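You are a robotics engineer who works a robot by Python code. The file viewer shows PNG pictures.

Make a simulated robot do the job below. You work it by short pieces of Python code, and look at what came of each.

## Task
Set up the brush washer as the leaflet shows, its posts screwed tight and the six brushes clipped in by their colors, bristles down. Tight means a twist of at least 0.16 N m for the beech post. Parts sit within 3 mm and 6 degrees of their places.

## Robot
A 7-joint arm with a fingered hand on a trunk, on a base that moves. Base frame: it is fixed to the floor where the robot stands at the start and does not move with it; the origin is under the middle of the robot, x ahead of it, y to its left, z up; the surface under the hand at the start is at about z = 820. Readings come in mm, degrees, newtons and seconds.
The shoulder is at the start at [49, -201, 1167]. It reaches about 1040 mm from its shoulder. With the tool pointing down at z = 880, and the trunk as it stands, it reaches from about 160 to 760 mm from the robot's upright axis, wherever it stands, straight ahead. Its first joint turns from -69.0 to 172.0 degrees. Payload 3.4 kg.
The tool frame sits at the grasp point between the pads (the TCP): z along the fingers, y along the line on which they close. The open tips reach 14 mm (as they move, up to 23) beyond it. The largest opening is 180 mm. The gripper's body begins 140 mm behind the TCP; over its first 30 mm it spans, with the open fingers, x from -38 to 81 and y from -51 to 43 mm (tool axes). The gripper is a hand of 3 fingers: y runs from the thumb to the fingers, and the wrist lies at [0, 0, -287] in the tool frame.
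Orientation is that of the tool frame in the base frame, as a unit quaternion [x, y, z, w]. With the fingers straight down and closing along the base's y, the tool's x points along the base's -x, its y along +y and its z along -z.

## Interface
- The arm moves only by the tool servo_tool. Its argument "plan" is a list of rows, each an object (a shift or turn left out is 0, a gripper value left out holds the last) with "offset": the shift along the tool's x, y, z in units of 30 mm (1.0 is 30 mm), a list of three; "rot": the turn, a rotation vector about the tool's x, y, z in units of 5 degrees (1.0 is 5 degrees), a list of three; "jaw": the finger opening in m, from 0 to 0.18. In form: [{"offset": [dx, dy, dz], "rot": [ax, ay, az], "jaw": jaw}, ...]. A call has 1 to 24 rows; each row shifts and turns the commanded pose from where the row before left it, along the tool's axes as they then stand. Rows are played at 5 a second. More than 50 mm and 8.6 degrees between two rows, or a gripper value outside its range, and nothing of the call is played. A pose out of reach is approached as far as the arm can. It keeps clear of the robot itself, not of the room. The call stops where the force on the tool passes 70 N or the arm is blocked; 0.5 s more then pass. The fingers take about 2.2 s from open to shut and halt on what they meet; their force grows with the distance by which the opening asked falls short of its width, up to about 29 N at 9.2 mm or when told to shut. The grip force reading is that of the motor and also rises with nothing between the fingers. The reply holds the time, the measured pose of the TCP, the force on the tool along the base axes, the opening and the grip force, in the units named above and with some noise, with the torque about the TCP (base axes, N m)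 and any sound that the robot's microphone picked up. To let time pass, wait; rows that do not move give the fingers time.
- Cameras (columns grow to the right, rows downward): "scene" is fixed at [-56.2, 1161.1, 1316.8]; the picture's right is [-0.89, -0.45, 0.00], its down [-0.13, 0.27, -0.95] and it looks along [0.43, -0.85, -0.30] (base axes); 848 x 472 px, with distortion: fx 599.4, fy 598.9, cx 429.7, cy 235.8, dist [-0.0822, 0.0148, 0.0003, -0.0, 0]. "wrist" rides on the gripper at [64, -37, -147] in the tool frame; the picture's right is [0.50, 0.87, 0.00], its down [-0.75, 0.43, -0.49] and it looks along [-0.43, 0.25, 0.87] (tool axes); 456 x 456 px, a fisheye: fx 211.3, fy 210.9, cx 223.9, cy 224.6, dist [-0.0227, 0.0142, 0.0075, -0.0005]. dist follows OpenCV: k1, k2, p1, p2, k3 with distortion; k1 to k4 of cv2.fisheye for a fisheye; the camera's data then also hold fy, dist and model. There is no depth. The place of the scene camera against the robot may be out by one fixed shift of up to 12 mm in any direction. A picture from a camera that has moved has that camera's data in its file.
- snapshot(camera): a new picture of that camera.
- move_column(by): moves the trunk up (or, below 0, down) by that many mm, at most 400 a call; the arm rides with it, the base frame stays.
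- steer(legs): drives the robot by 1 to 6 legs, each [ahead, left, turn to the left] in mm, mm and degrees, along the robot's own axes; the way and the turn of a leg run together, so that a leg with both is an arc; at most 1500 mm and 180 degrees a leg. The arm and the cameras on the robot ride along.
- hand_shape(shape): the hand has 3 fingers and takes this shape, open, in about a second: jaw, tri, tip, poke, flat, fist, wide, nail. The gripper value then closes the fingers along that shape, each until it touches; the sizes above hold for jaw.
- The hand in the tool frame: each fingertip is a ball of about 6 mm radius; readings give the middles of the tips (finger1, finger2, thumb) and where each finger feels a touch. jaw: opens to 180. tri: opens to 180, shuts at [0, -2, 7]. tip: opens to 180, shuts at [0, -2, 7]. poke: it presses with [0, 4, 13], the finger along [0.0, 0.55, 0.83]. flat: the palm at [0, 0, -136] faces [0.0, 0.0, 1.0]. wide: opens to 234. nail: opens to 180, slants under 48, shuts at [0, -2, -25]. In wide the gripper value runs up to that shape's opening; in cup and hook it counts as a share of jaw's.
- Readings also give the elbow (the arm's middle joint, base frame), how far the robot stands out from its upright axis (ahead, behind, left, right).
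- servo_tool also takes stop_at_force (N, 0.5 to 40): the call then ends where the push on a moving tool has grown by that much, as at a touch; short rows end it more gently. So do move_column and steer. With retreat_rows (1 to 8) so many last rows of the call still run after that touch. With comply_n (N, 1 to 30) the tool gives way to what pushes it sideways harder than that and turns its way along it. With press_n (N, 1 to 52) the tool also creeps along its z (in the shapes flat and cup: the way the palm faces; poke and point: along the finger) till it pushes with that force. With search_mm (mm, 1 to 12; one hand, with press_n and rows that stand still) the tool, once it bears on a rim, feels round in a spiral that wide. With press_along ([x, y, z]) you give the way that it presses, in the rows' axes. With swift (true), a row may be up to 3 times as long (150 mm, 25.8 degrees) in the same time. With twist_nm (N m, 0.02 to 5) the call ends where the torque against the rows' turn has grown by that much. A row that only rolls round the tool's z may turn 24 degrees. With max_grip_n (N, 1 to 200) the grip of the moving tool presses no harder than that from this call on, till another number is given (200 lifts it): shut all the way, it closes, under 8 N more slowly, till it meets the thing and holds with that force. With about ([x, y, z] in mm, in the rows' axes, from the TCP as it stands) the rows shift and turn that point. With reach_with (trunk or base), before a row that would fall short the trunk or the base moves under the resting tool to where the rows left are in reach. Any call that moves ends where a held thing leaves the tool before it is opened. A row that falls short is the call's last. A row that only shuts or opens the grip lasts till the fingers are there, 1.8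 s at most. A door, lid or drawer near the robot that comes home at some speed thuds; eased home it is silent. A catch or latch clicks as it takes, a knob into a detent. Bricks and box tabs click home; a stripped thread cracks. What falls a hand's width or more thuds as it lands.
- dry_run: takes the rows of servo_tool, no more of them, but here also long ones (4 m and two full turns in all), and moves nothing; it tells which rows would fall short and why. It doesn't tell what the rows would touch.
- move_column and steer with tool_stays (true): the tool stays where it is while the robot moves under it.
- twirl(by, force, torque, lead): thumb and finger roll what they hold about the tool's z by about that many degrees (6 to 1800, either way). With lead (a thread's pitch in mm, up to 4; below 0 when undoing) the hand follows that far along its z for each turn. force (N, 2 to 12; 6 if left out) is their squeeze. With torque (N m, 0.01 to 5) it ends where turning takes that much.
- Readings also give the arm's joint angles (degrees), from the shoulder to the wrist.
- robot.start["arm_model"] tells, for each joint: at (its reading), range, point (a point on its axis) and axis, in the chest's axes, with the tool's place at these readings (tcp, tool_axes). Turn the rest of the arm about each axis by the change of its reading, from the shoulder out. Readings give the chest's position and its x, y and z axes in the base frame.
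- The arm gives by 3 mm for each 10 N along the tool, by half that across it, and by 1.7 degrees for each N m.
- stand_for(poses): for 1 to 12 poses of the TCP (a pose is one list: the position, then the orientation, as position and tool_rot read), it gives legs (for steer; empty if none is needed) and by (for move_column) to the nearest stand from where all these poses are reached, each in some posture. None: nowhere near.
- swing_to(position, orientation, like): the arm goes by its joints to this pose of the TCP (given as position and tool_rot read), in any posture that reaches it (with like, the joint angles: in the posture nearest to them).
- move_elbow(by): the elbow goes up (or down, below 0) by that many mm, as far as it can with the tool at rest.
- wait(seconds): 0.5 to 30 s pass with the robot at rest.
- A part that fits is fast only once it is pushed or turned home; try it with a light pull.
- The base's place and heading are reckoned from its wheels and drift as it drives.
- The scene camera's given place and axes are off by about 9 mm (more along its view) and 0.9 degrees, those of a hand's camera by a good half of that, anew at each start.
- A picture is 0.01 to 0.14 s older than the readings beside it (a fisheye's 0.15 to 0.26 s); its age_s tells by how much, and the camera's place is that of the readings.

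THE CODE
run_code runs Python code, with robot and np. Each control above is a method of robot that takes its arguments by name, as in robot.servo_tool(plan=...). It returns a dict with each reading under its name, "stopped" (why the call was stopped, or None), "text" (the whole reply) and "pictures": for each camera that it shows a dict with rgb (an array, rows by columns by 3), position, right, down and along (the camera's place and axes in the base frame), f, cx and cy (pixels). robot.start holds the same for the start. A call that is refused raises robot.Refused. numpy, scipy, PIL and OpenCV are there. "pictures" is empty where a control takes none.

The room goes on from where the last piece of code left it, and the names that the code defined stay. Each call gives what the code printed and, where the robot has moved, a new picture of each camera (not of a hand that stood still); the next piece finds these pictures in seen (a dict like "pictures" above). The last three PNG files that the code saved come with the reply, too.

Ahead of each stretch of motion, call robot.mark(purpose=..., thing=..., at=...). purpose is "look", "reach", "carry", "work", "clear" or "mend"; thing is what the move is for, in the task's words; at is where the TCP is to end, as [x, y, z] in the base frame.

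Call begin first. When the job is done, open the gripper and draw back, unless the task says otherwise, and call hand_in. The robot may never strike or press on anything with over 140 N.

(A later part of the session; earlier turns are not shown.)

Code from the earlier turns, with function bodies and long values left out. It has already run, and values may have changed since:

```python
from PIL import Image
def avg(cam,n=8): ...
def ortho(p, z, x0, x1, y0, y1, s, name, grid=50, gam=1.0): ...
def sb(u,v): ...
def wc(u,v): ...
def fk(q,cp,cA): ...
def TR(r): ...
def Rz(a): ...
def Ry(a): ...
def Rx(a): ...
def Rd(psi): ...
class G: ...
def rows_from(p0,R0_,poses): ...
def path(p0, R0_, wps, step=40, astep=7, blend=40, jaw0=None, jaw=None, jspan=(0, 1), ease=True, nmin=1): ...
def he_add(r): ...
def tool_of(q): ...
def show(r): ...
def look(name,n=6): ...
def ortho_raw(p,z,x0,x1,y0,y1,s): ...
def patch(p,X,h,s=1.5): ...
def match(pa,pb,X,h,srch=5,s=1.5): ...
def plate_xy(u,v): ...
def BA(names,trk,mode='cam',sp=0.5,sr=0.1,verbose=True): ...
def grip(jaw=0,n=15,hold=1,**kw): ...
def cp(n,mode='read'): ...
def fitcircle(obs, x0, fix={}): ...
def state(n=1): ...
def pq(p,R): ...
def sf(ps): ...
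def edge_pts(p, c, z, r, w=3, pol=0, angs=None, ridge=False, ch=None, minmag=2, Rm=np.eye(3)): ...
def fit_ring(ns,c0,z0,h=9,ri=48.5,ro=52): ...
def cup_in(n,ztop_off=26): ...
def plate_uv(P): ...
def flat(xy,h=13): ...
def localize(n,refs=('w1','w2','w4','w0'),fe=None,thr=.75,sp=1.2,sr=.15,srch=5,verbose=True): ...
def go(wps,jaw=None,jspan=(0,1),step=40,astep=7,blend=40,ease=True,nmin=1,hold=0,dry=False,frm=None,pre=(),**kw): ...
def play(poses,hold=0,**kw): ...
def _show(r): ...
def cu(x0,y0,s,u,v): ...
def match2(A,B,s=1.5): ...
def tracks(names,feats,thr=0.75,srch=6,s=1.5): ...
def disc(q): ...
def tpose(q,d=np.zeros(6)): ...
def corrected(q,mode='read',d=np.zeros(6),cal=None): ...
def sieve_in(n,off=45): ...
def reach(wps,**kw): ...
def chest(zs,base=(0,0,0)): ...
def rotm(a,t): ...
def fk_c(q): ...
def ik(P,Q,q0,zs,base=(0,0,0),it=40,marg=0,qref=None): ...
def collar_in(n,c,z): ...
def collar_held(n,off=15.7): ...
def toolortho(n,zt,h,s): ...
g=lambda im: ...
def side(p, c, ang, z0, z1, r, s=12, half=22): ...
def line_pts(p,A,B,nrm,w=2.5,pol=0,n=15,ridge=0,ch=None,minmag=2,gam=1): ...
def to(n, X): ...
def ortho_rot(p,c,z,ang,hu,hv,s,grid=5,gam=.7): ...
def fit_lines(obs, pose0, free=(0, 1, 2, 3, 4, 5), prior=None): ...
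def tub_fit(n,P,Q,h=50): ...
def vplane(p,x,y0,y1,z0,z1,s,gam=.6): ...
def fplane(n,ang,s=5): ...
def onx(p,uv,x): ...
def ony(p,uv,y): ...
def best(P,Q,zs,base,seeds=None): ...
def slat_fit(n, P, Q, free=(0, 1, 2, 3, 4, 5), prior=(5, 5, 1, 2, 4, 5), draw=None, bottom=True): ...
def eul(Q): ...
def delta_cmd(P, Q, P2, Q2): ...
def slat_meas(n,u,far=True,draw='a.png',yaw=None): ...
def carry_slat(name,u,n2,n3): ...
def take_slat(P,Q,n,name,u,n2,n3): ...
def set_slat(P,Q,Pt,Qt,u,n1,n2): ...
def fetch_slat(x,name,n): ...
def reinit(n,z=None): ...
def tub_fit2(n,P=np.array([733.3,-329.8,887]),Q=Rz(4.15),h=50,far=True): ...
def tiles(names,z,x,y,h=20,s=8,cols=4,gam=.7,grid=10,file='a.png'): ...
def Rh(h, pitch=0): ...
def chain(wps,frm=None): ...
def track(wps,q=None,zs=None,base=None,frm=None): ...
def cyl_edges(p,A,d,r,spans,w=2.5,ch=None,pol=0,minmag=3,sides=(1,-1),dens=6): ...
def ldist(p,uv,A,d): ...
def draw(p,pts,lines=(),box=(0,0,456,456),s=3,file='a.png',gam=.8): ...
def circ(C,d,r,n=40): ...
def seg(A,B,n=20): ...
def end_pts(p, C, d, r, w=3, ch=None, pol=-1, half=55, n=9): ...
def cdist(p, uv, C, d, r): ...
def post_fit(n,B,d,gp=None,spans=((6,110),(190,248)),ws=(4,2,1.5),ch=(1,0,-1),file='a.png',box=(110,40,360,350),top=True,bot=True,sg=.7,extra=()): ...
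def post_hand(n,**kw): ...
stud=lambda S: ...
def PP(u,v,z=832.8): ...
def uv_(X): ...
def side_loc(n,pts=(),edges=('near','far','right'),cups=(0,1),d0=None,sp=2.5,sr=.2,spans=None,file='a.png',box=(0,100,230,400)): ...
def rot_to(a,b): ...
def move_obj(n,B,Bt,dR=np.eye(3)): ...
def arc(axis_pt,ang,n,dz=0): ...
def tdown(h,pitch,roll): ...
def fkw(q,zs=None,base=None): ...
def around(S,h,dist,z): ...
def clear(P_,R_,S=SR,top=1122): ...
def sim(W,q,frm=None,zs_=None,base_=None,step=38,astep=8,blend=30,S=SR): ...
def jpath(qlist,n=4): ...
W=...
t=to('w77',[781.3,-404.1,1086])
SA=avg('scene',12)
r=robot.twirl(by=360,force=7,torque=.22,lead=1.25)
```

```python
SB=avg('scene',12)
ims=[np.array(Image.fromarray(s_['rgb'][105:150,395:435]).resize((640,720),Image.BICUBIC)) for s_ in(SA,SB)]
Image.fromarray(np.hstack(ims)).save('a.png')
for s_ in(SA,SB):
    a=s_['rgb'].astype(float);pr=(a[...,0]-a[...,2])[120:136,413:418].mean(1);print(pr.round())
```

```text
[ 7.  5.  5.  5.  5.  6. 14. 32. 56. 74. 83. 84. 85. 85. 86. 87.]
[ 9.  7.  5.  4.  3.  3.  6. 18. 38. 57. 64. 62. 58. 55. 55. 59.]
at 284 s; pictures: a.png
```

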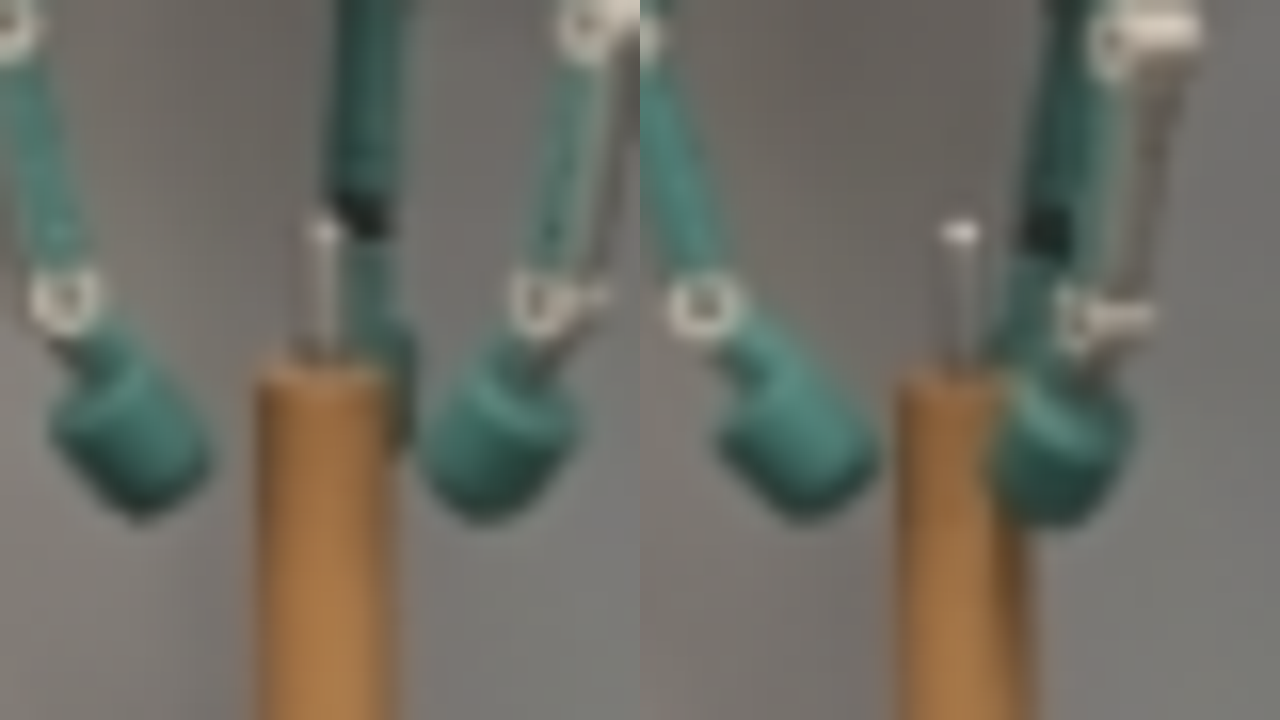

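```python
def psi_(R): y=R[:,1];return np.degrees(np.arctan2(-y[0],y[1]))
def rolls(total,mx):
    n=int(np.ceil(abs(total)/mx+.9));v=np.ones(n)
    if n>=3: v[0]=.6;v[-1]=.5
    return total*v/v.sum()
def roll_to(psi,mx=23,hold=0,first=None,jaw=None,**kw):
    c,Rc=G.cmd;ps=[];a=G.psi
    if first is not None:
        a=a+np.sign(psi-a)*6;c=np.array(first,float);Rc=Rd(a);ps.append((c,Rc,jaw))
    for x in rolls(psi-a,mx): Rc=Rc@Rz(-x);ps.append((c,Rc,None))
    r=play(ps,hold=hold,**kw);G.psi=psi if not r['stopped'] else psi+(psi_(G.cmd[1])-psi+180-np.sign(G.psi-psi)*120)%360-180+np.sign(G.psi-psi)*120
    return r
G.psi=psi_(G.cmd[1]);print(G.psi,cp('w79')['P'])
t=to('w79',[780.8,-403.7,1084.5])
r=roll_to(82,first=t,jaw=.034)
r=grip(0,6,hold=0)
r=roll_to(-158,mx=18,twist_nm=.12);print(G.psi)
```

```text
2.7516935229218378 [ 781.71775914 -402.80689724 1085.12420065]
t 286.0 p [ 778.3 -404.1 1085.5] z [-0.003  0.    -1.   ] y [-0.991  0.137  0.003] F [1.1, -0.5, -0.6] T [-0.02, -0.03, -0.02] open 35.6 gf 0.0 stop None
   q [85.2, 21.7, -65.0, 43.2, 69.4, -101.7, -154.0] tips [[19.7, 11.9, 6.6], [-19.9, 11.6, 7.4], [-0.3, -24.2, 6.3]] {}
   err [-1.4  0.7  1.8] [0.01 0.16 0.13]
t 287.3 p [ 778.4 -403.7 1085.3] z [-0.004  0.002 -1.   ] y [-0.991  0.137  0.004] F [-1.0, -0.2, 0.0] T [0.03, -0.04, -0.01] open 24.5 gf 4.1 stop None
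   q [85.2, 21.7, -65.0, 43.0, 69.4, -101.8, -154.0] tips [[13.3, 8.8, 7.1], [-13.2, 6.9, 6.5], [-0.4, -20.9, 6.8]] {'mean force': [-0.05, 0.15, 0.11], 'touch': [[10.6, 4.2, 6.6], [-9.5, 5.1, 6.5], [0.6, -14.8, 7.0]]}
t 290.9 p [ 781.2 -405.5 1083.9] z [ 0.001  0.004 -1.   ] y [ 0.369 -0.929 -0.004] F [2.8, -1.6, -0.6] T [0.03, -0.05, 0.01] open 24.1 gf 6.1 stop None
   q [81.0, 16.2, -43.4, 39.7, 48.4, -108.1, 80.8] tips [[15.0, 9.3, 6.7], [-12.2, 8.8, 7.2], [0.3, -18.0, 6.3]] {'touch': [[12.1, 6.9, 6.6], [-9.4, 6.1, 7.1], [1.4, -13.6, 6.4]]}
   err [ 1.5 -0.7  0.2] [ 0.25 -0.07 -0.32]
-158
at 291 s; pictures: scene, wrist
```

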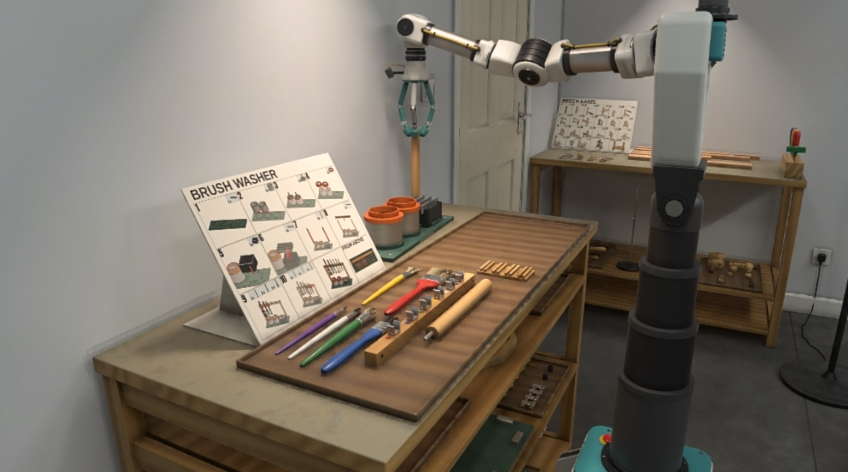

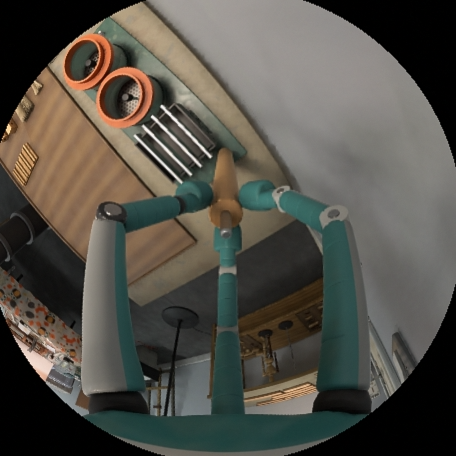

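```python
def stroke(n=6,a=82,b=-158,tw=.12,mx=18):
    r=grip(35,n,hold=0)
    r=roll_to(a)
    r=grip(0,n,hold=0)
    r=roll_to(b,mx=mx,twist_nm=tw);print('psi',G.psi,'sound' in r['text'],[l for l in r['text'].split('\n') if 'sound' in l or 'heard' in l]);return r
for i in range(2):
    r=stroke()
    if r['stopped'] or r['joint angles'][5]<-112: break
SB=avg('scene',12);a=SB['rgb'].astype(float);print((a[...,0]-a[...,2])[120:136,413:418].mean(1).round())
```

```text
t 292.5 p [ 779.7 -405.2 1084.6] z [ 0.     0.008 -1.   ] y [ 0.375 -0.927 -0.007] F [0.2, 0.2, -1.1] T [-0.02, 0.01, 0.02] open 33.6 gf 0.0 stop None
   q [81.1, 16.1, -43.5, 39.4, 48.6, -108.0, 80.5] tips [[19.9, 11.7, 6.3], [-19.1, 12.4, 6.8], [-0.3, -23.1, 7.9]] {'mean force': [0.88, -0.55, -0.54]}
t 295.5 p [ 779.2 -404.7 1084.7] z [-0.001  0.004 -1.   ] y [-0.991  0.137  0.002] F [-0.5, 0.9, -0.4] T [0.0, 0.03, 0.04] open 33.8 gf 0.0 stop None
   q [87.6, 22.0, -67.8, 42.9, 72.3, -102.0, -153.8] tips [[19.9, 11.7, 6.3], [-20.9, 10.9, 6.9], [-0.3, -23.1, 7.9]] {}
   err [-0.5  0.1  1. ] [0.25 0.06 0.13]
t 296.6 p [ 779.4 -405.  1084.4] z [ 0.     0.003 -1.   ] y [-0.99  0.14  0.  ] F [-0.1, 0.0, -0.4] T [0.01, -0.02, 0.02] open 23.9 gf 4.4 stop None
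   q [87.6, 22.0, -67.8, 42.8, 72.3, -102.0, -153.7] tips [[14.3, 9.0, 7.0], [-14.0, 7.8, 7.1], [0.5, -19.0, 6.8]] {'mean force': [0.71, 0.0, 0.09], 'touch': [[11.4, 5.5, 7.6], [-10.4, 4.6, 6.8], [1.2, -15.4, 7.1]]}
t 300.1 p [ 780.8 -405.1 1083.6] z [-0.005  0.003 -1.   ] y [ 0.371 -0.929 -0.005] F [3.5, -1.0, 0.7] T [-0.04, -0.04, 0.02] open 22.7 gf 6.0 stop None
   q [81.4, 15.1, -41.1, 38.1, 45.9, -108.7, 79.5] tips [[15.5, 8.2, 7.5], [-15.8, 7.1, 6.9], [0.1, -16.8, 7.2]] {'touch': [[11.7, 5.9, 7.6], [-10.5, 4.9, 6.9], [0.1, -12.8, 6.7]]}
   err [ 1.1 -0.3 -0.1] [ 0.18  0.27 -0.21]
psi -158 False []
t 301.3 p [ 778.8 -404.6 1083.4] z [-0.003  0.004 -1.   ] y [ 0.375 -0.927 -0.004] F [-0.1, -0.3, -0.3] T [0.0, 0.01, 0.04] open 34.6 gf 0.1 stop None
   q [81.4, 15.0, -41.1, 38.2, 46.0, -108.8, 79.3] tips [[20.5, 11.5, 7.7], [-18.9, 10.1, 7.3], [0.5, -24.2, 7.4]] {'mean force': [1.13, 0.32, -0.35]}
t 304.5 p [ 778.4 -404.  1083.2] z [-0.001  0.002 -1.   ] y [-0.991  0.137  0.002] F [-0.4, -0.5, -0.2] T [0.0, 0.02, -0.01] open 34.6 gf 0.1 stop None
   q [87.0, 21.7, -66.6, 42.7, 71.0, -102.2, -153.9] tips [[20.5, 11.5, 7.7], [-18.9, 10.1, 7.3], [0.5, -24.2, 7.4]] {}
   err [-1.3  0.8 -0.5] [0.09 0.08 0.13]
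t 305.7 p [ 778.4 -404.2 1082.9] z [-0.001  0.002 -1.   ] y [-0.99   0.14   0.002] F [0.0, 0.1, 0.3] T [-0.01, -0.03, -0.02] open 23.0 gf 5.9 stop None
   q [86.9, 21.7, -66.6, 42.7, 70.9, -102.2, -153.8] tips [[14.6, 7.8, 7.4], [-14.8, 8.1, 7.2], [-0.7, -19.4, 6.9]] {'mean force': [0.0, 0.12, 0.23], 'touch': [[9.9, 5.6, 6.8], [-9.6, 6.8, 7.9], [0.3, -14.7, 7.9]]}
t 309.5 p [ 781.  -406.1 1083. ] z [ 0.  0. -1.] y [ 0.373 -0.928  0.   ] F [1.4, -2.1, 0.2] T [-0.04, -0.02, 0.03] open 23.1 gf 5.5 stop None
   q [81.5, 15.5, -42.8, 38.8, 47.4, -108.3, 80.1] tips [[14.6, 10.0, 6.9], [-13.8, 8.8, 6.6], [-0.4, -17.1, 5.5]] {'touch': [[10.7, 6.4, 7.1], [-10.4, 8.1, 6.9], [0.3, -13.7, 5.0]]}
   err [ 1.3 -1.3 -0.7] [ 0.   0.  -0.1]
psi -158 False []
[  7.   7.   8.   7.   6.   5.   4.   2.  -2.  -9. -16. -20. -21. -19.
 -17. -13.]
at 310 s; pictures: scene, wrist
```

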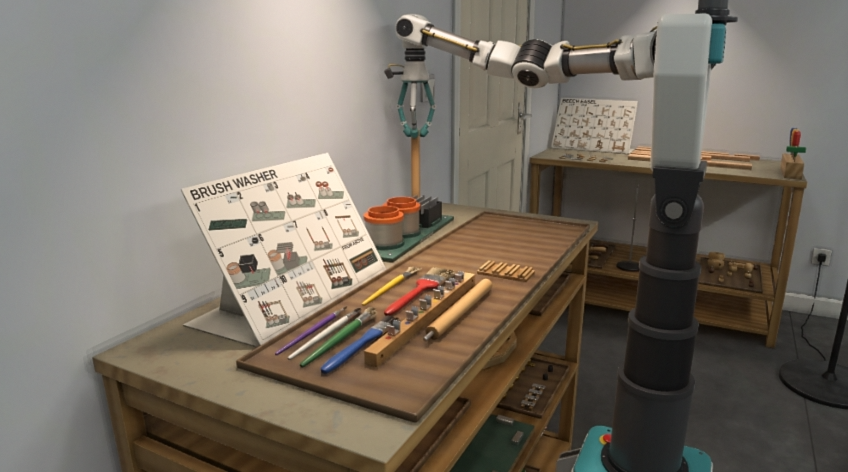

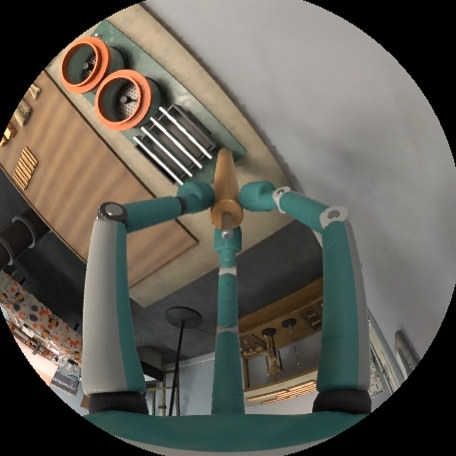

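```python
look('w80',6);localize('w80')
def top_fit(n,S,z):
    p=cp(n);cam=p['position'][:2]-S;a0=np.degrees(np.arctan2(cam[1],cam[0]))
    e=edge_pts(p,S,z,12.5,w=2.5,pol=-1,ch=[1,1,0],angs=a0+np.r_[-110:111:10,130:150:10,210:230:10]);return p,e
for n in['w77','w78','w79','w80']:
    p_,e=top_fit(n,np.array([781,-403.8]),1090);v,m=fitcircle([(p_,e,0,0)],[781,-403.8,1090,12.5],fix={2:1090});cam=p_['position'];u=(cam[:2]-v[:2]);print(n,v,m,len(e),'slope',(u/(cam[2]-1090)).round(2))
tiles(['w78','w79','w80'],1090,782,-403,h=25,s=10,cols=3,grid=5)
ims=[np.array(Image.fromarray(s_['rgb'][105:150,395:435]).resize((640,720),Image.BICUBIC)) for s_ in(SA,SB)]
Image.fromarray(np.hstack(ims)).save('b.png')
```

```text
w80 [ 782.4 -406.5 1082.9]
too few 0
w77 [ 780.79 -403.67 1090.     12.28] 0.44 26 slope [-0.25 -0.32]
w78 [ 780.99 -403.47 1090.     12.36] 0.38 27 slope [-0.33 -0.39]
w79 [ 781.04 -402.98 1090.     12.42] 0.25 26 slope [-0.4  -0.27]
w80 [ 781.72 -404.32 1090.     13.14] 0.48 21 slope [0.32 0.4 ]
at 310 s; pictures: a.png, b.png
```

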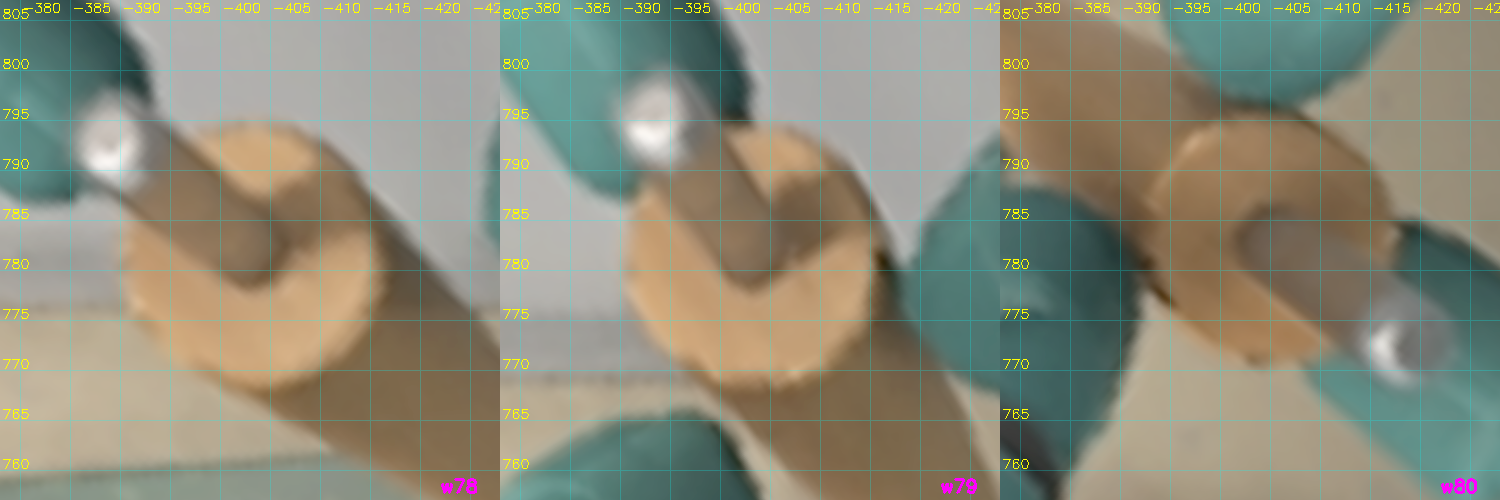

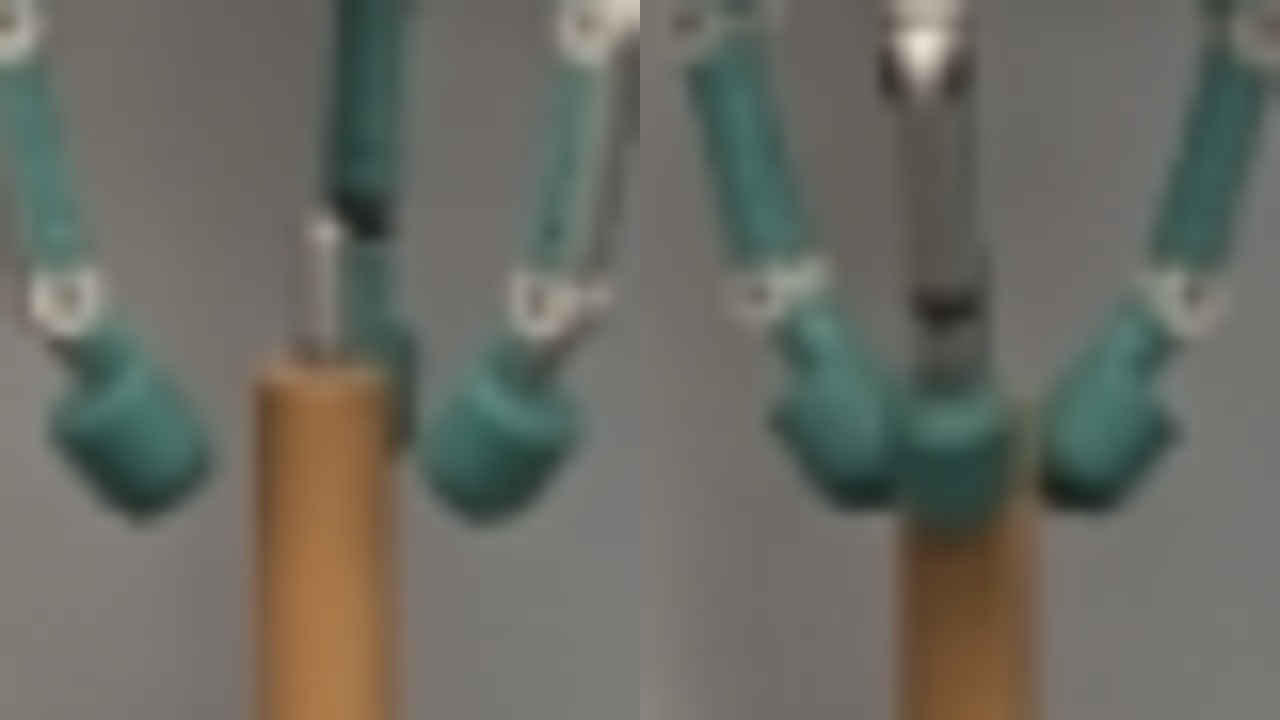

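```python
r=grip(35,7,hold=0)
r=roll_to(82,first=G.cmd[0]+[.4,0,-4])
r=grip(0,7,hold=0)
r=roll_to(-158,mx=12,twist_nm=.11);print(G.psi);print(r['text'])
```

```text
t 310.8 p [ 780.1 -404.  1084.4] z [ 0.002  0.    -1.   ] y [ 0.375 -0.927  0.   ] F [-0.2, -0.2, -0.1] T [-0.01, 0.01, -0.02] open 33.3 gf 0.2 stop None
   q [81.6, 15.5, -42.8, 38.6, 47.5, -108.3, 80.0] tips [[20.4, 11.2, 7.0], [-19.3, 12.0, 7.7], [-0.6, -23.7, 8.0]] {'mean force': [0.43, -0.51, -1.16]}
t 314.0 p [ 778.8 -406.1 1080.1] z [ 0.  0. -1.] y [-0.99  0.14  0.  ] F [-0.3, 0.2, -0.2] T [0.02, 0.01, 0.01] open 33.3 gf 0.0 stop None
   q [87.1, 21.9, -67.0, 42.9, 71.3, -102.1, -153.7] tips [[20.4, 11.2, 7.0], [-20.9, 12.1, 8.3], [-0.6, -23.7, 8.0]] {}
   err [-1.3 -1.3  0.4] [ 0.    0.   -0.03]
t 315.3 p [ 779.1 -403.5 1081.2] z [-0.003  0.    -1.   ] y [-0.99   0.144  0.003] F [1.4, -0.3, -0.2] T [-0.03, -0.02, -0.01] open 21.0 gf 4.9 stop None
   q [87.1, 21.8, -67.0, 42.8, 71.3, -102.1, -153.5] tips [[13.4, 8.0, 6.7], [-14.1, 8.8, 7.9], [0.6, -17.9, 7.2]] {'mean force': [0.47, -0.35, 0.29], 'touch': [[9.9, 5.6, 6.6], [-10.1, 6.0, 7.9], [0.3, -14.7, 7.3]]}
t 320.0 p [ 780.4 -405.  1079.8] z [ 0.001  0.004 -1.   ] y [ 0.369 -0.929 -0.004] F [2.6, -1.6, -0.5] T [0.0, 0.0, -0.01] open 20.4 gf 6.8 stop None
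   q [81.0, 15.7, -42.5, 39.1, 47.4, -108.2, 80.5] tips [[14.2, 8.5, 7.6], [-14.3, 8.8, 8.2], [-0.1, -16.7, 7.0]] {'touch': [[11.4, 6.4, 7.2], [-10.0, 6.7, 8.0], [0.4, -12.5, 6.5]]}
   err [ 0.3 -0.2  0.1] [ 0.25 -0.07 -0.32]
-158
time_s: 320.0
position: [780.4, -405.0, 1079.8]
tool_rot: [0.982, 0.188, 0.001, -0.002]
force: [2.6, -1.6, -0.5]
wrist_torque: [0.0, 0.0, -0.01]
opening: 20.4
gripper_force: 6.8
shape: tip
fingertips: [[14.2, 8.5, 7.6], [-14.3, 8.8, 8.2], [-0.1, -16.7, 7.0]]
touch: [[11.4, 6.4, 7.2], [-10.0, 6.7, 8.0], [0.4, -12.5, 6.5]]
joint angles: [81.0, 15.7, -42.5, 39.1, 47.4, -108.2, 80.5]
elbow: [416.0, -384.9, 1281.1]
joints allow a turn about the tool's z of: [100.0, -250.0]
trunk travel left (down, up): [-423.0, 119.0]
robot x, y, heading: [24.9, -100.1, 0.0]
stands out: [828.0, 276.0, 265.0, 369.0]
chest position: [31.1, -105.0, 1319.2]
chest axes: [[0.9999, -0.0011, -0.0136], [0.0012, 1.0, 0.0043], [0.0136, -0.0043, 0.9999]]
at 320 s; pictures: scene, wrist
```

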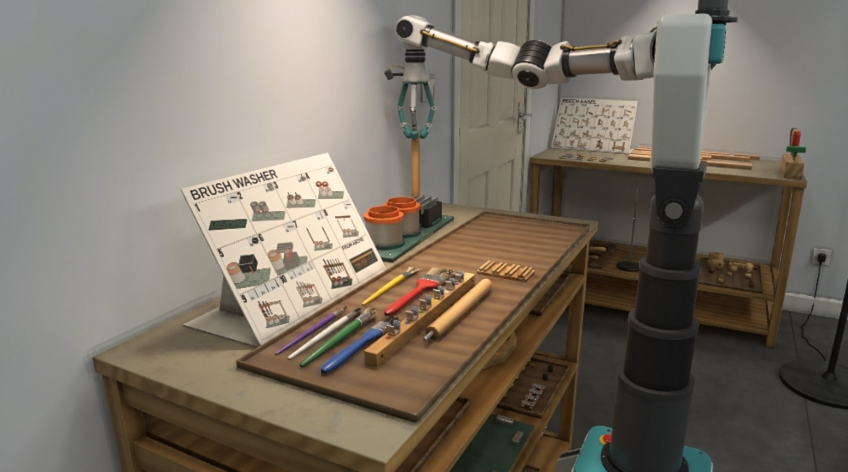

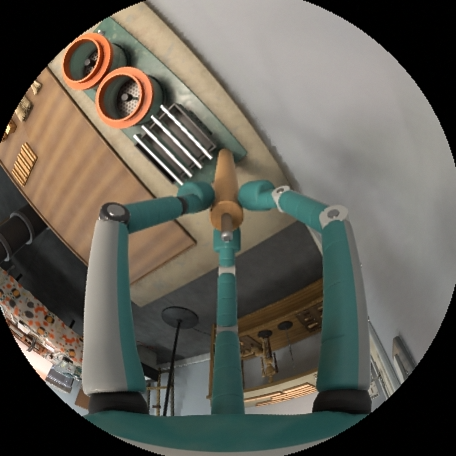

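```python
r=grip(35,7,hold=0)
r=roll_to(82)
SC=avg('scene',10)
ims=[np.array(Image.fromarray(s_['rgb'][105:150,395:435]).resize((640,720),Image.BICUBIC)) for s_ in(SA,SC)]
Image.fromarray(np.hstack(ims)).save('b.png')
for s_ in(SA,SC):
    a=s_['rgb'].astype(float);print((a[...,0]-a[...,2])[120:136,413:418].mean(1).round())
r=grip(0,7,hold=0)
r=roll_to(-158,mx=12,twist_nm=.11);print(G.psi)
```

```text
t 321.2 p [ 781.3 -404.3 1081.1] z [-0.001  0.004 -1.   ] y [ 0.373 -0.928 -0.004] F [-0.1, 0.1, -0.2] T [-0.01, -0.01, -0.01] open 34.7 gf 0.0 stop None
   q [81.2, 15.6, -42.6, 38.8, 47.4, -108.1, 80.1] tips [[20.2, 12.2, 7.3], [-21.0, 11.0, 8.4], [0.0, -24.2, 7.0]] {'mean force': [0.83, -0.66, -0.7]}
t 324.2 p [ 779.8 -404.5 1079.9] z [-0.001  0.004 -1.   ] y [-0.99   0.14   0.002] F [-0.1, 0.0, 1.2] T [-0.03, -0.04, 0.0] open 34.4 gf 0.1 stop None
   q [87.8, 21.8, -68.0, 42.4, 72.5, -102.0, -153.8] tips [[20.2, 12.2, 7.3], [-21.0, 11.0, 8.4], [0.0, -24.2, 7.0]] {}
   err [-0.3  0.3  0.2] [ 0.25  0.06 -0.03]
[ 7.  5.  5.  5.  5.  6. 14. 32. 56. 74. 83. 84. 85. 85. 86. 87.]
[  9.   9.   9.   9.  11.  14.  17.  17.  16.  14.   9.   2.  -8. -16.
 -19. -20.]
t 325.4 p [ 780.3 -405.  1080.1] z [-0.001  0.004 -1.   ] y [-0.99   0.14   0.002] F [1.5, 0.8, 0.3] T [-0.01, -0.03, 0.02] open 21.2 gf 7.3 stop None
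   q [87.9, 21.8, -67.9, 42.3, 72.4, -101.9, -153.8] tips [[13.8, 8.3, 7.8], [-14.3, 8.0, 7.7], [-0.4, -17.2, 7.3]] {'mean force': [0.62, -0.08, 0.24], 'touch': [[10.8, 5.8, 6.8], [-9.5, 5.9, 6.4], [0.1, -12.7, 6.7]]}
t 327.8 p [ 779.5 -404.2 1079.9] z [ 0.     0.004 -1.   ] y [0.008 1.    0.004] F [0.2, 0.5, 0.6] T [-0.02, -0.01, 0.09] open 21.2 gf 7.3 stop stopped in row 8: the torque grew by the amount asked; the commanded pose is now the measured one
   q [83.7, 20.5, -58.1, 42.7, 63.3, -104.2, -72.6] tips [[11.9, 7.7, 7.0], [-11.9, 10.8, 7.5], [0.2, -18.4, 7.5]] {'touch': [[9.2, 5.6, 6.9], [-9.3, 8.1, 6.6], [0.4, -14.2, 6.4]]}
   err [0. 0. 0.] [0. 0. 0.]
-0.4583656249218393
at 328 s; pictures: scene, wrist, b.png
```

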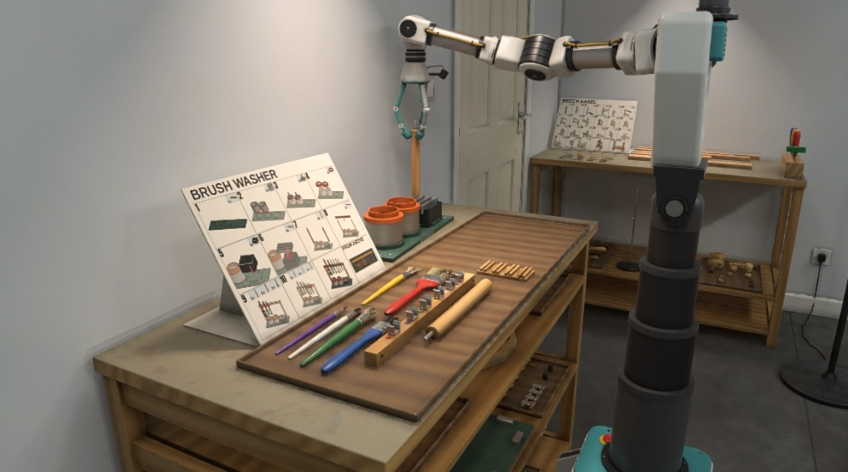

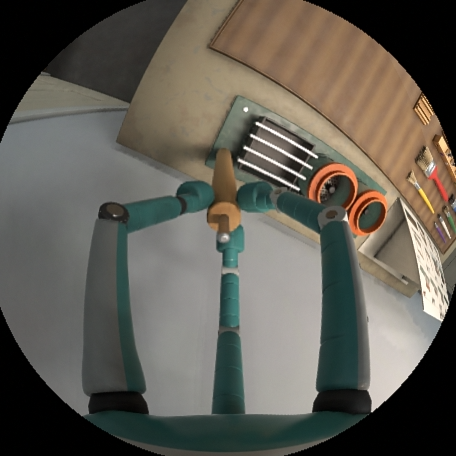

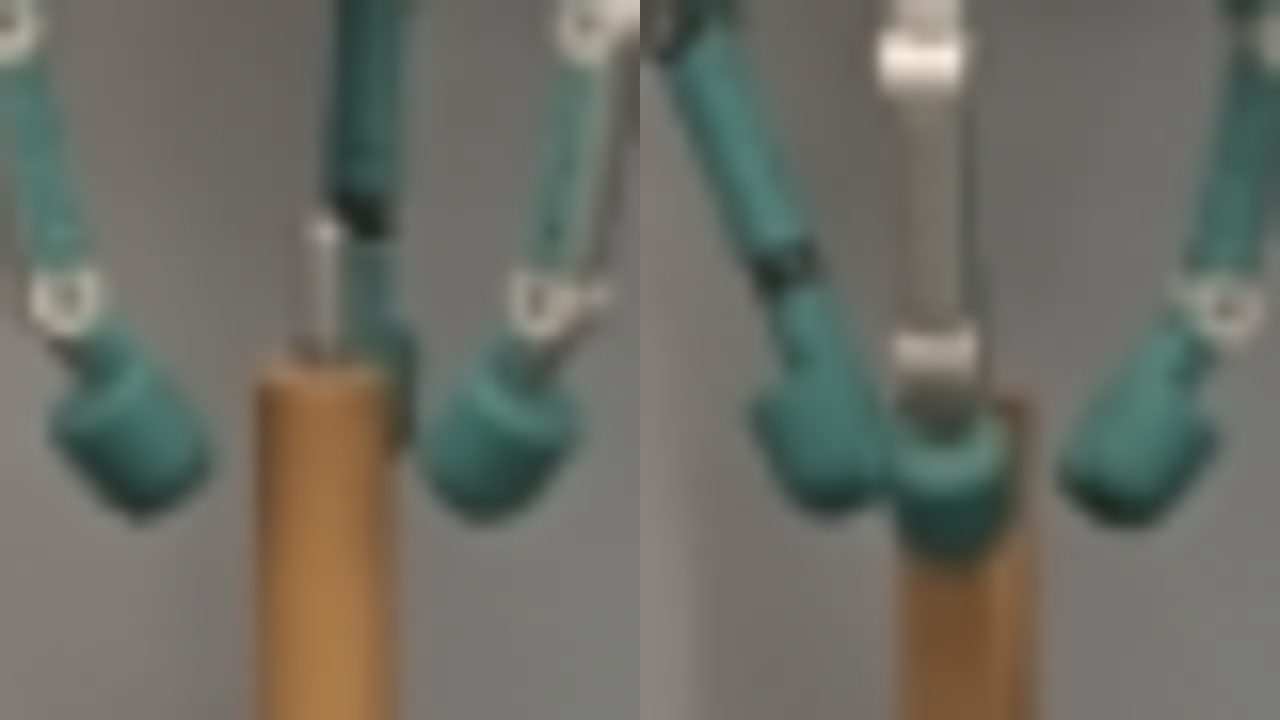

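```python
r=grip(0,18,hold=1);T0=r['wrist_torque'][2]
r=roll_to(G.psi-60,mx=3,twist_nm=float(np.clip(.235-T0,.05,.2)));print(G.psi);print(r['text'])
```

```text
t 328.7 p [ 779.3 -404.  1079.6] z [ 0.     0.004 -1.   ] y [0.006 1.    0.004] F [-0.1, 2.3, 0.6] T [0.0, -0.04, 0.13] open 21.6 gf 17.1 stop None
   q [83.7, 20.5, -58.1, 42.7, 63.3, -104.2, -72.7] tips [[10.4, 6.7, 6.2], [-11.1, 9.9, 7.0], [-0.1, -16.7, 7.6]] {'mean force': [0.07, 1.37, 0.27], 'touch': [[8.0, 6.4, 6.6], [-9.7, 7.7, 7.4], [-0.3, -13.5, 6.9]]}
t 330.4 p [ 779.8 -403.4 1078.3] z [-0.002  0.002 -1.   ] y [0.154 0.988 0.002] F [1.2, 3.0, 0.8] T [0.0, 0.0, 0.21] open 21.6 gf 17.8 stop stopped in row 4: the torque grew by the amount asked; the commanded pose is now the measured one
   q [83.6, 19.9, -57.1, 41.9, 62.2, -104.5, -64.8] tips [[11.7, 7.0, 6.4], [-11.1, 9.9, 7.0], [0.5, -18.4, 7.3]] {'touch': [[9.1, 4.8, 5.8], [-9.9, 8.3, 7.1], [0.2, -14.4, 6.6]]}
   err [0. 0. 0.] [0. 0. 0.]
-8.832680125551235
time_s: 330.4
position: [779.8, -403.4, 1078.3]
tool_rot: [0.077, 0.997, 0.001, -0.001]
force: [1.2, 3.0, 0.8]
wrist_torque: [0.0, 0.0, 0.21]
opening: 21.6
gripper_force: 17.8
shape: tip
fingertips: [[11.7, 7.0, 6.4], [-11.1, 9.9, 7.0], [0.5, -18.4, 7.3]]
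touch: [[9.1, 4.8, 5.8], [-9.9, 8.3, 7.1], [0.2, -14.4, 6.6]]
joint angles: [83.6, 19.9, -57.1, 41.9, 62.2, -104.5, -64.8]
elbow: [415.9, -409.4, 1295.2]
joints allow a turn about the tool's z of: [250.0, -110.0]
trunk travel left (down, up): [-429.0, 114.0]
robot x, y, heading: [24.9, -100.1, 0.0]
stands out: [824.0, 276.0, 265.0, 391.0]
chest position: [30.4, -104.2, 1322.5]
chest axes: [[0.9999, -0.0011, -0.0122], [0.0011, 1.0, 0.003], [0.0122, -0.0031, 0.9999]]
stopped in row 4: the torque grew by the amount asked; the commanded pose is now the measured one
at 330 s; pictures: scene, wrist
```

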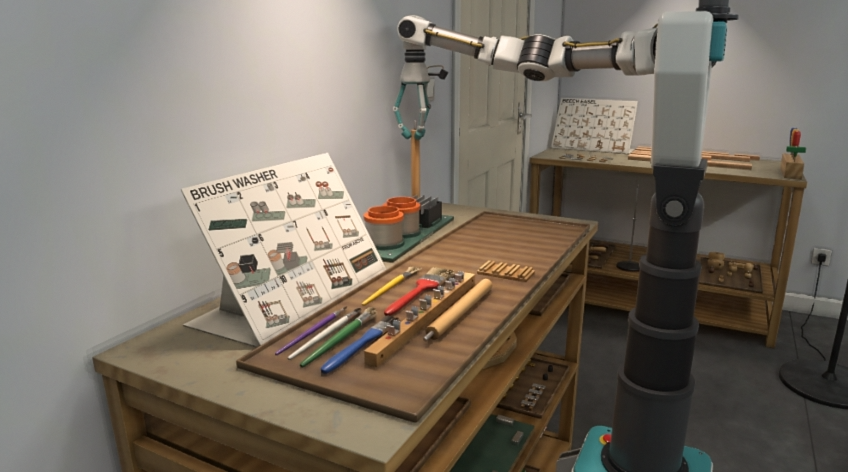

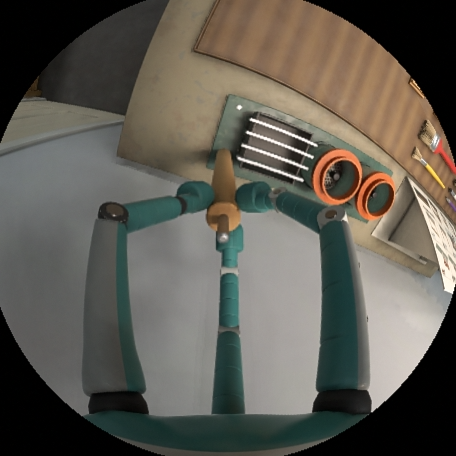

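```python
def tq(n=4):
    T=[];F=[]
    for i in range(n):
        r=robot.wait(seconds=.5);T.append(r['wrist_torque']);F.append(r['force'])
    print(np.array(T)[:,2],np.mean(T,0).round(3),np.mean(F,0).round(2));return np.mean(T,0)
tq(4)
```

```text
[0.2  0.23 0.21 0.21] [-0.01   0.015  0.212] [0.28 2.78 0.4 ]
at 332 s; pictures: scene, wrist
```

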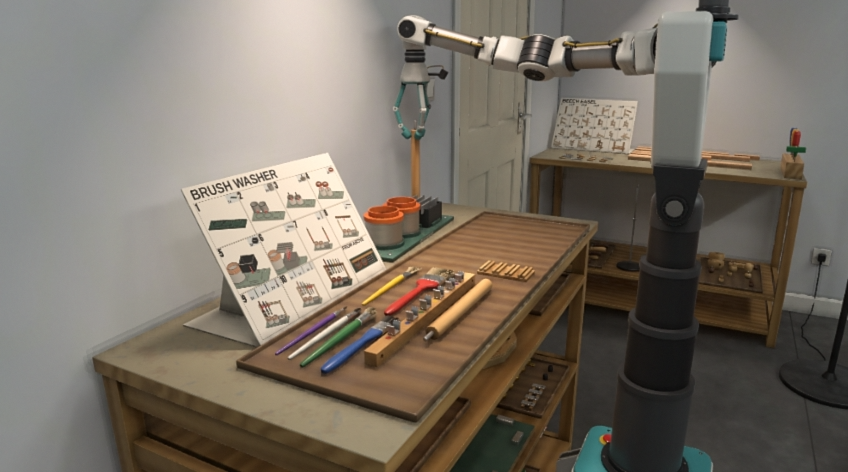

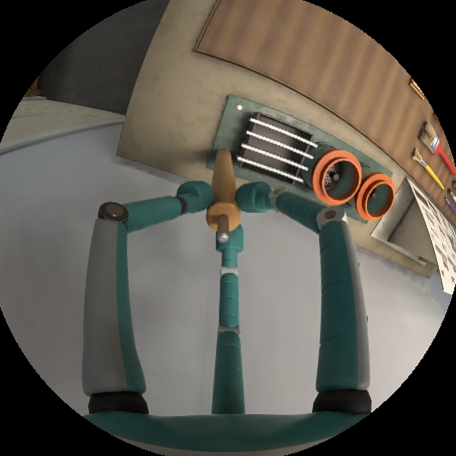

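```python
c,Rc=G.cmd
r=play([(c,Rc@Rz(1.6),None),(c,Rc@Rz(3.2),None)],hold=2);G.psi-=3.2
tq(2);look('w81',6);localize('w81')
p_,e=top_fit('w81',np.array([781,-403.8]),1087);print(fitcircle([(p_,e,0,0)],[781,-403.8,1087,12.5],fix={2:1087}))
print([l for l in r['text'].split('\n') if 'sound' in l])
```

```text
t 333.3 p [ 780.  -403.3 1078.5] z [ 0.002 -0.002 -1.   ] y [ 0.203  0.979 -0.002] F [0.3, 3.1, 1.2] T [0.06, 0.05, 0.26] open 21.3 gf 18.3 stop None
   q [83.4, 19.8, -56.9, 42.1, 61.6, -104.6, -61.8] tips [[12.4, 7.3, 6.8], [-11.1, 9.9, 7.0], [0.5, -18.4, 7.3]] {'mean force': [0.73, 2.57, -0.14], 'touch': [[9.3, 5.4, 6.6], [-10.6, 8.2, 7.4], [0.1, -14.2, 6.8]]}
   err [0.2 0.1 0.2] [-0.25 -0.21  0.33]
[0.3  0.25] [ 0.035 -0.005  0.275] [0.55 2.8  0.45]
w81 [ 779.8 -402.4 1079.8]
loc w81 21 D [ 0.45  1.21  0.83 -0.05 -0.06  0.16] med 0.17
(array([ 780.35, -403.22, 1087.  ,   12.59]), np.float64(0.48))
[]
at 334 s; pictures: scene, wrist
```

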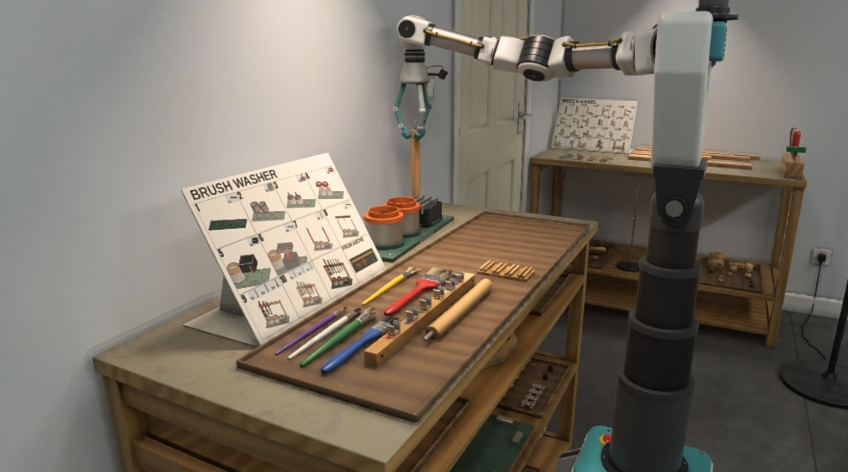

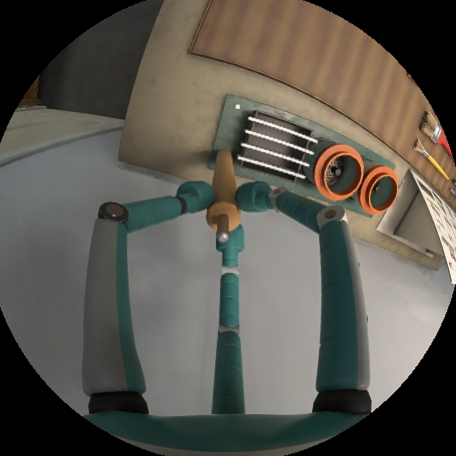

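```python
q=np.array(G.last['joint angles']);zs=G.last['chest position'][2];c,Rc=G.cmd
Rpk=Ry(-8)@Rd(-90);print(Rpk[:,2])
W=[(c+[-1,0,58],Rd(-14)),([720,-385,1150],Rd(-25)),([450,-150,1000],Rd(-80)),([378,-70,915],Rpk)]
q1=track(W)
b2=(24.9,190,0)
WL=[([378,220,842],Rpk),([380,215,900],Rpk),([440,90,1000],Rz(-5)@Rx(22)@Rd(-90)),([640,-70,1120],Rh(50)),([750,-45,1085],Rh(50)),([755,-40,1008],Rh(50)),([752,-42,1008],Rh(0)),([715,-45,1030],Rh(3,5)),([690,-60,1115],tdown(10,40,-70)),([735,-40,1145],Rd(-25)),([756,-34,1083],Rd(60))]
track(WL,q=q1,base=b2,frm=(np.array([378,220,915.]),Rpk))
print(reach(W))
```

```text
[ 0.1391731   0.         -0.99026807]
[ 779. -403. 1136.] [  90.   16.  -58.   32.   62. -106.  -64.] err 0.3 elbow [ 421. -383. 1339.]
[ 720. -385. 1150.] [  83.   30.  -55.   67.   71. -115.  -34.] err 0.1 elbow [ 390. -470. 1297.]
[ 450. -150. 1000.] [  57.   30.  -61.  129.   73. -115.   78.] err 0.1 elbow [ 341. -472. 1146.]
[378. -70. 915.] [  47.   22.  -79.  135.   47. -113.   99.] err 0.1 elbow [ 318. -415. 1077.]
[378. 220. 842.] [  43.   24.  -85.  128.   38. -104.   95.] err 0.0 elbow [ 295. -137. 1058.]
[380. 215. 900.] [  46.   23.  -80.  134.   45. -111.   98.] err 0.0 elbow [ 312. -134. 1074.]
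[ 440.   90. 1000.] [ 43.  53. -47. 138.  79. -89.  77.] err 0.1 elbow [ 230. -306. 1157.]
[ 640.  -70. 1120.] [  5.  58.  -1. 107. 134. -37.  20.] err 0.3 elbow [  92. -339. 1124.]
[ 750.  -45. 1085.] [ 27.  45. -16.  86. 125. -43.  19.] err 0.3 elbow [ 198. -280. 1092.]
[ 755.  -40. 1008.] [ 26.  38. -15.  75. 126. -48.   8.] err 0.3 elbow [ 207. -245. 1062.]
[ 752.  -42. 1008.] [ 32.  48. -53. 107. 142.  47.   1.] err 0.3 elbow [ 204. -283. 1099.]
[ 715.  -45. 1030.] [ 33.  57. -53. 117. 155.  47.  -4.] err 0.1 elbow [ 187. -320. 1140.]
[ 690.  -60. 1115.] [ 123.   57. -147.  113.  164.   21.  -31.] err 121.3 elbow [ 244. -327. 1421.]
[ 735.  -40. 1145.] [ 116.   22. -125.   62.  123.  -82.  -35.] err 125.0 elbow [ 381. -134. 1466.]
[ 756.  -34. 1083.] [ 105.   22. -115.   57.  112.  -82. -120.] err 0.1 elbow [ 402. -129. 1406.]
True
at 334 s; pictures: scene, wrist
```

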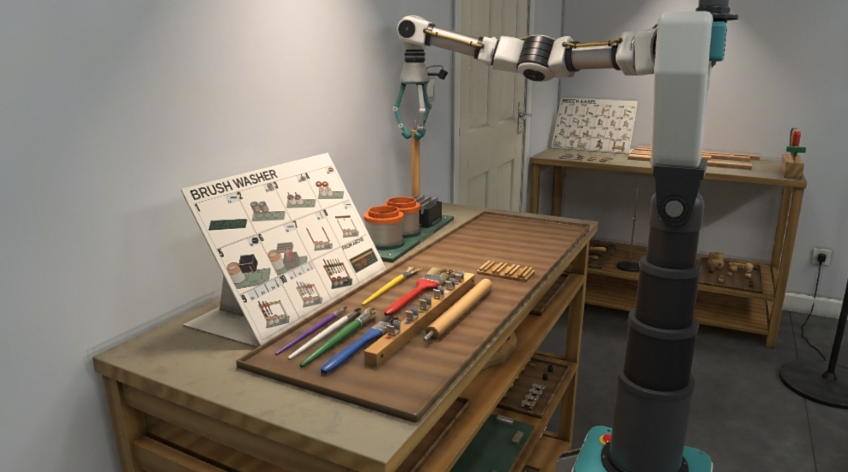

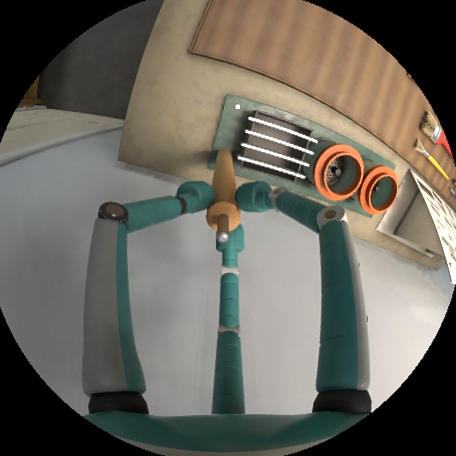

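```python
robot.mark(purpose='clear',thing='first beech post',at=[779,-403,1140])
r=grip(44,18,hold=0)
robot.mark(purpose='reach',thing='second beech post',at=[378,220,842])
r=go(W,blend=22,step=40)
r=robot.steer(legs=[[0,290,0]]);show(r);G.cmd=TR(r);print(r['robot x, y, heading'],r['stopped'])
look('w82',6);localize('w82')
im=ortho(cp('w82'),838,280,620,0,500,3,'a.png',grid=25,gam=.9)
```

```text
t 335.5 p [ 780.3 -404.2 1080. ] z [ 0.002 -0.004 -1.   ] y [ 0.211  0.978 -0.004] F [-0.9, 0.5, -0.6] T [0.03, -0.03, 0.02] open 45.4 gf 0.1 stop None
   q [83.5, 19.8, -56.8, 42.0, 61.5, -104.6, -61.4] tips [[24.8, 14.0, 8.0], [-24.8, 14.8, 7.0], [0.2, -28.4, 7.3]] {'mean force': [0.2, 1.29, -0.17]}
t 340.5 p [380.3 -67.9 915.5] z [ 0.143  0.001 -0.99 ] y [ 0.99  -0.003  0.143] F [-0.5, -0.8, -0.4] T [0.01, 0.01, 0.02] open 45.5 gf 0.1 stop None
   q [62.2, 24.2, -92.9, 134.8, 53.5, -100.6, 108.1] tips [[24.4, 14.0, 7.1], [-24.9, 13.6, 7.2], [0.2, -28.4, 7.3]] {}
   err [2.3 2.1 0.5] [ 0.09 -0.19 -0.16]
t 343.1 p [379.5 221.  913.7] z [ 0.143  0.001 -0.99 ] y [ 0.99  -0.003  0.143] F [-0.2, 0.7, -0.3] T [0.01, 0.02, -0.02] open 45.5 gf 0.0 stop None
   q [62.3, 24.1, -92.8, 134.8, 53.5, -100.6, 108.1] tips [[24.4, 14.0, 7.1], [-24.9, 13.6, 7.2], [0.2, -28.4, 7.3]] {}
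[23.7, 187.1, -0.1] None
w82 [381.  219.9 914.4]
too few 2
at 343 s; pictures: scene, wrist, a.png
```

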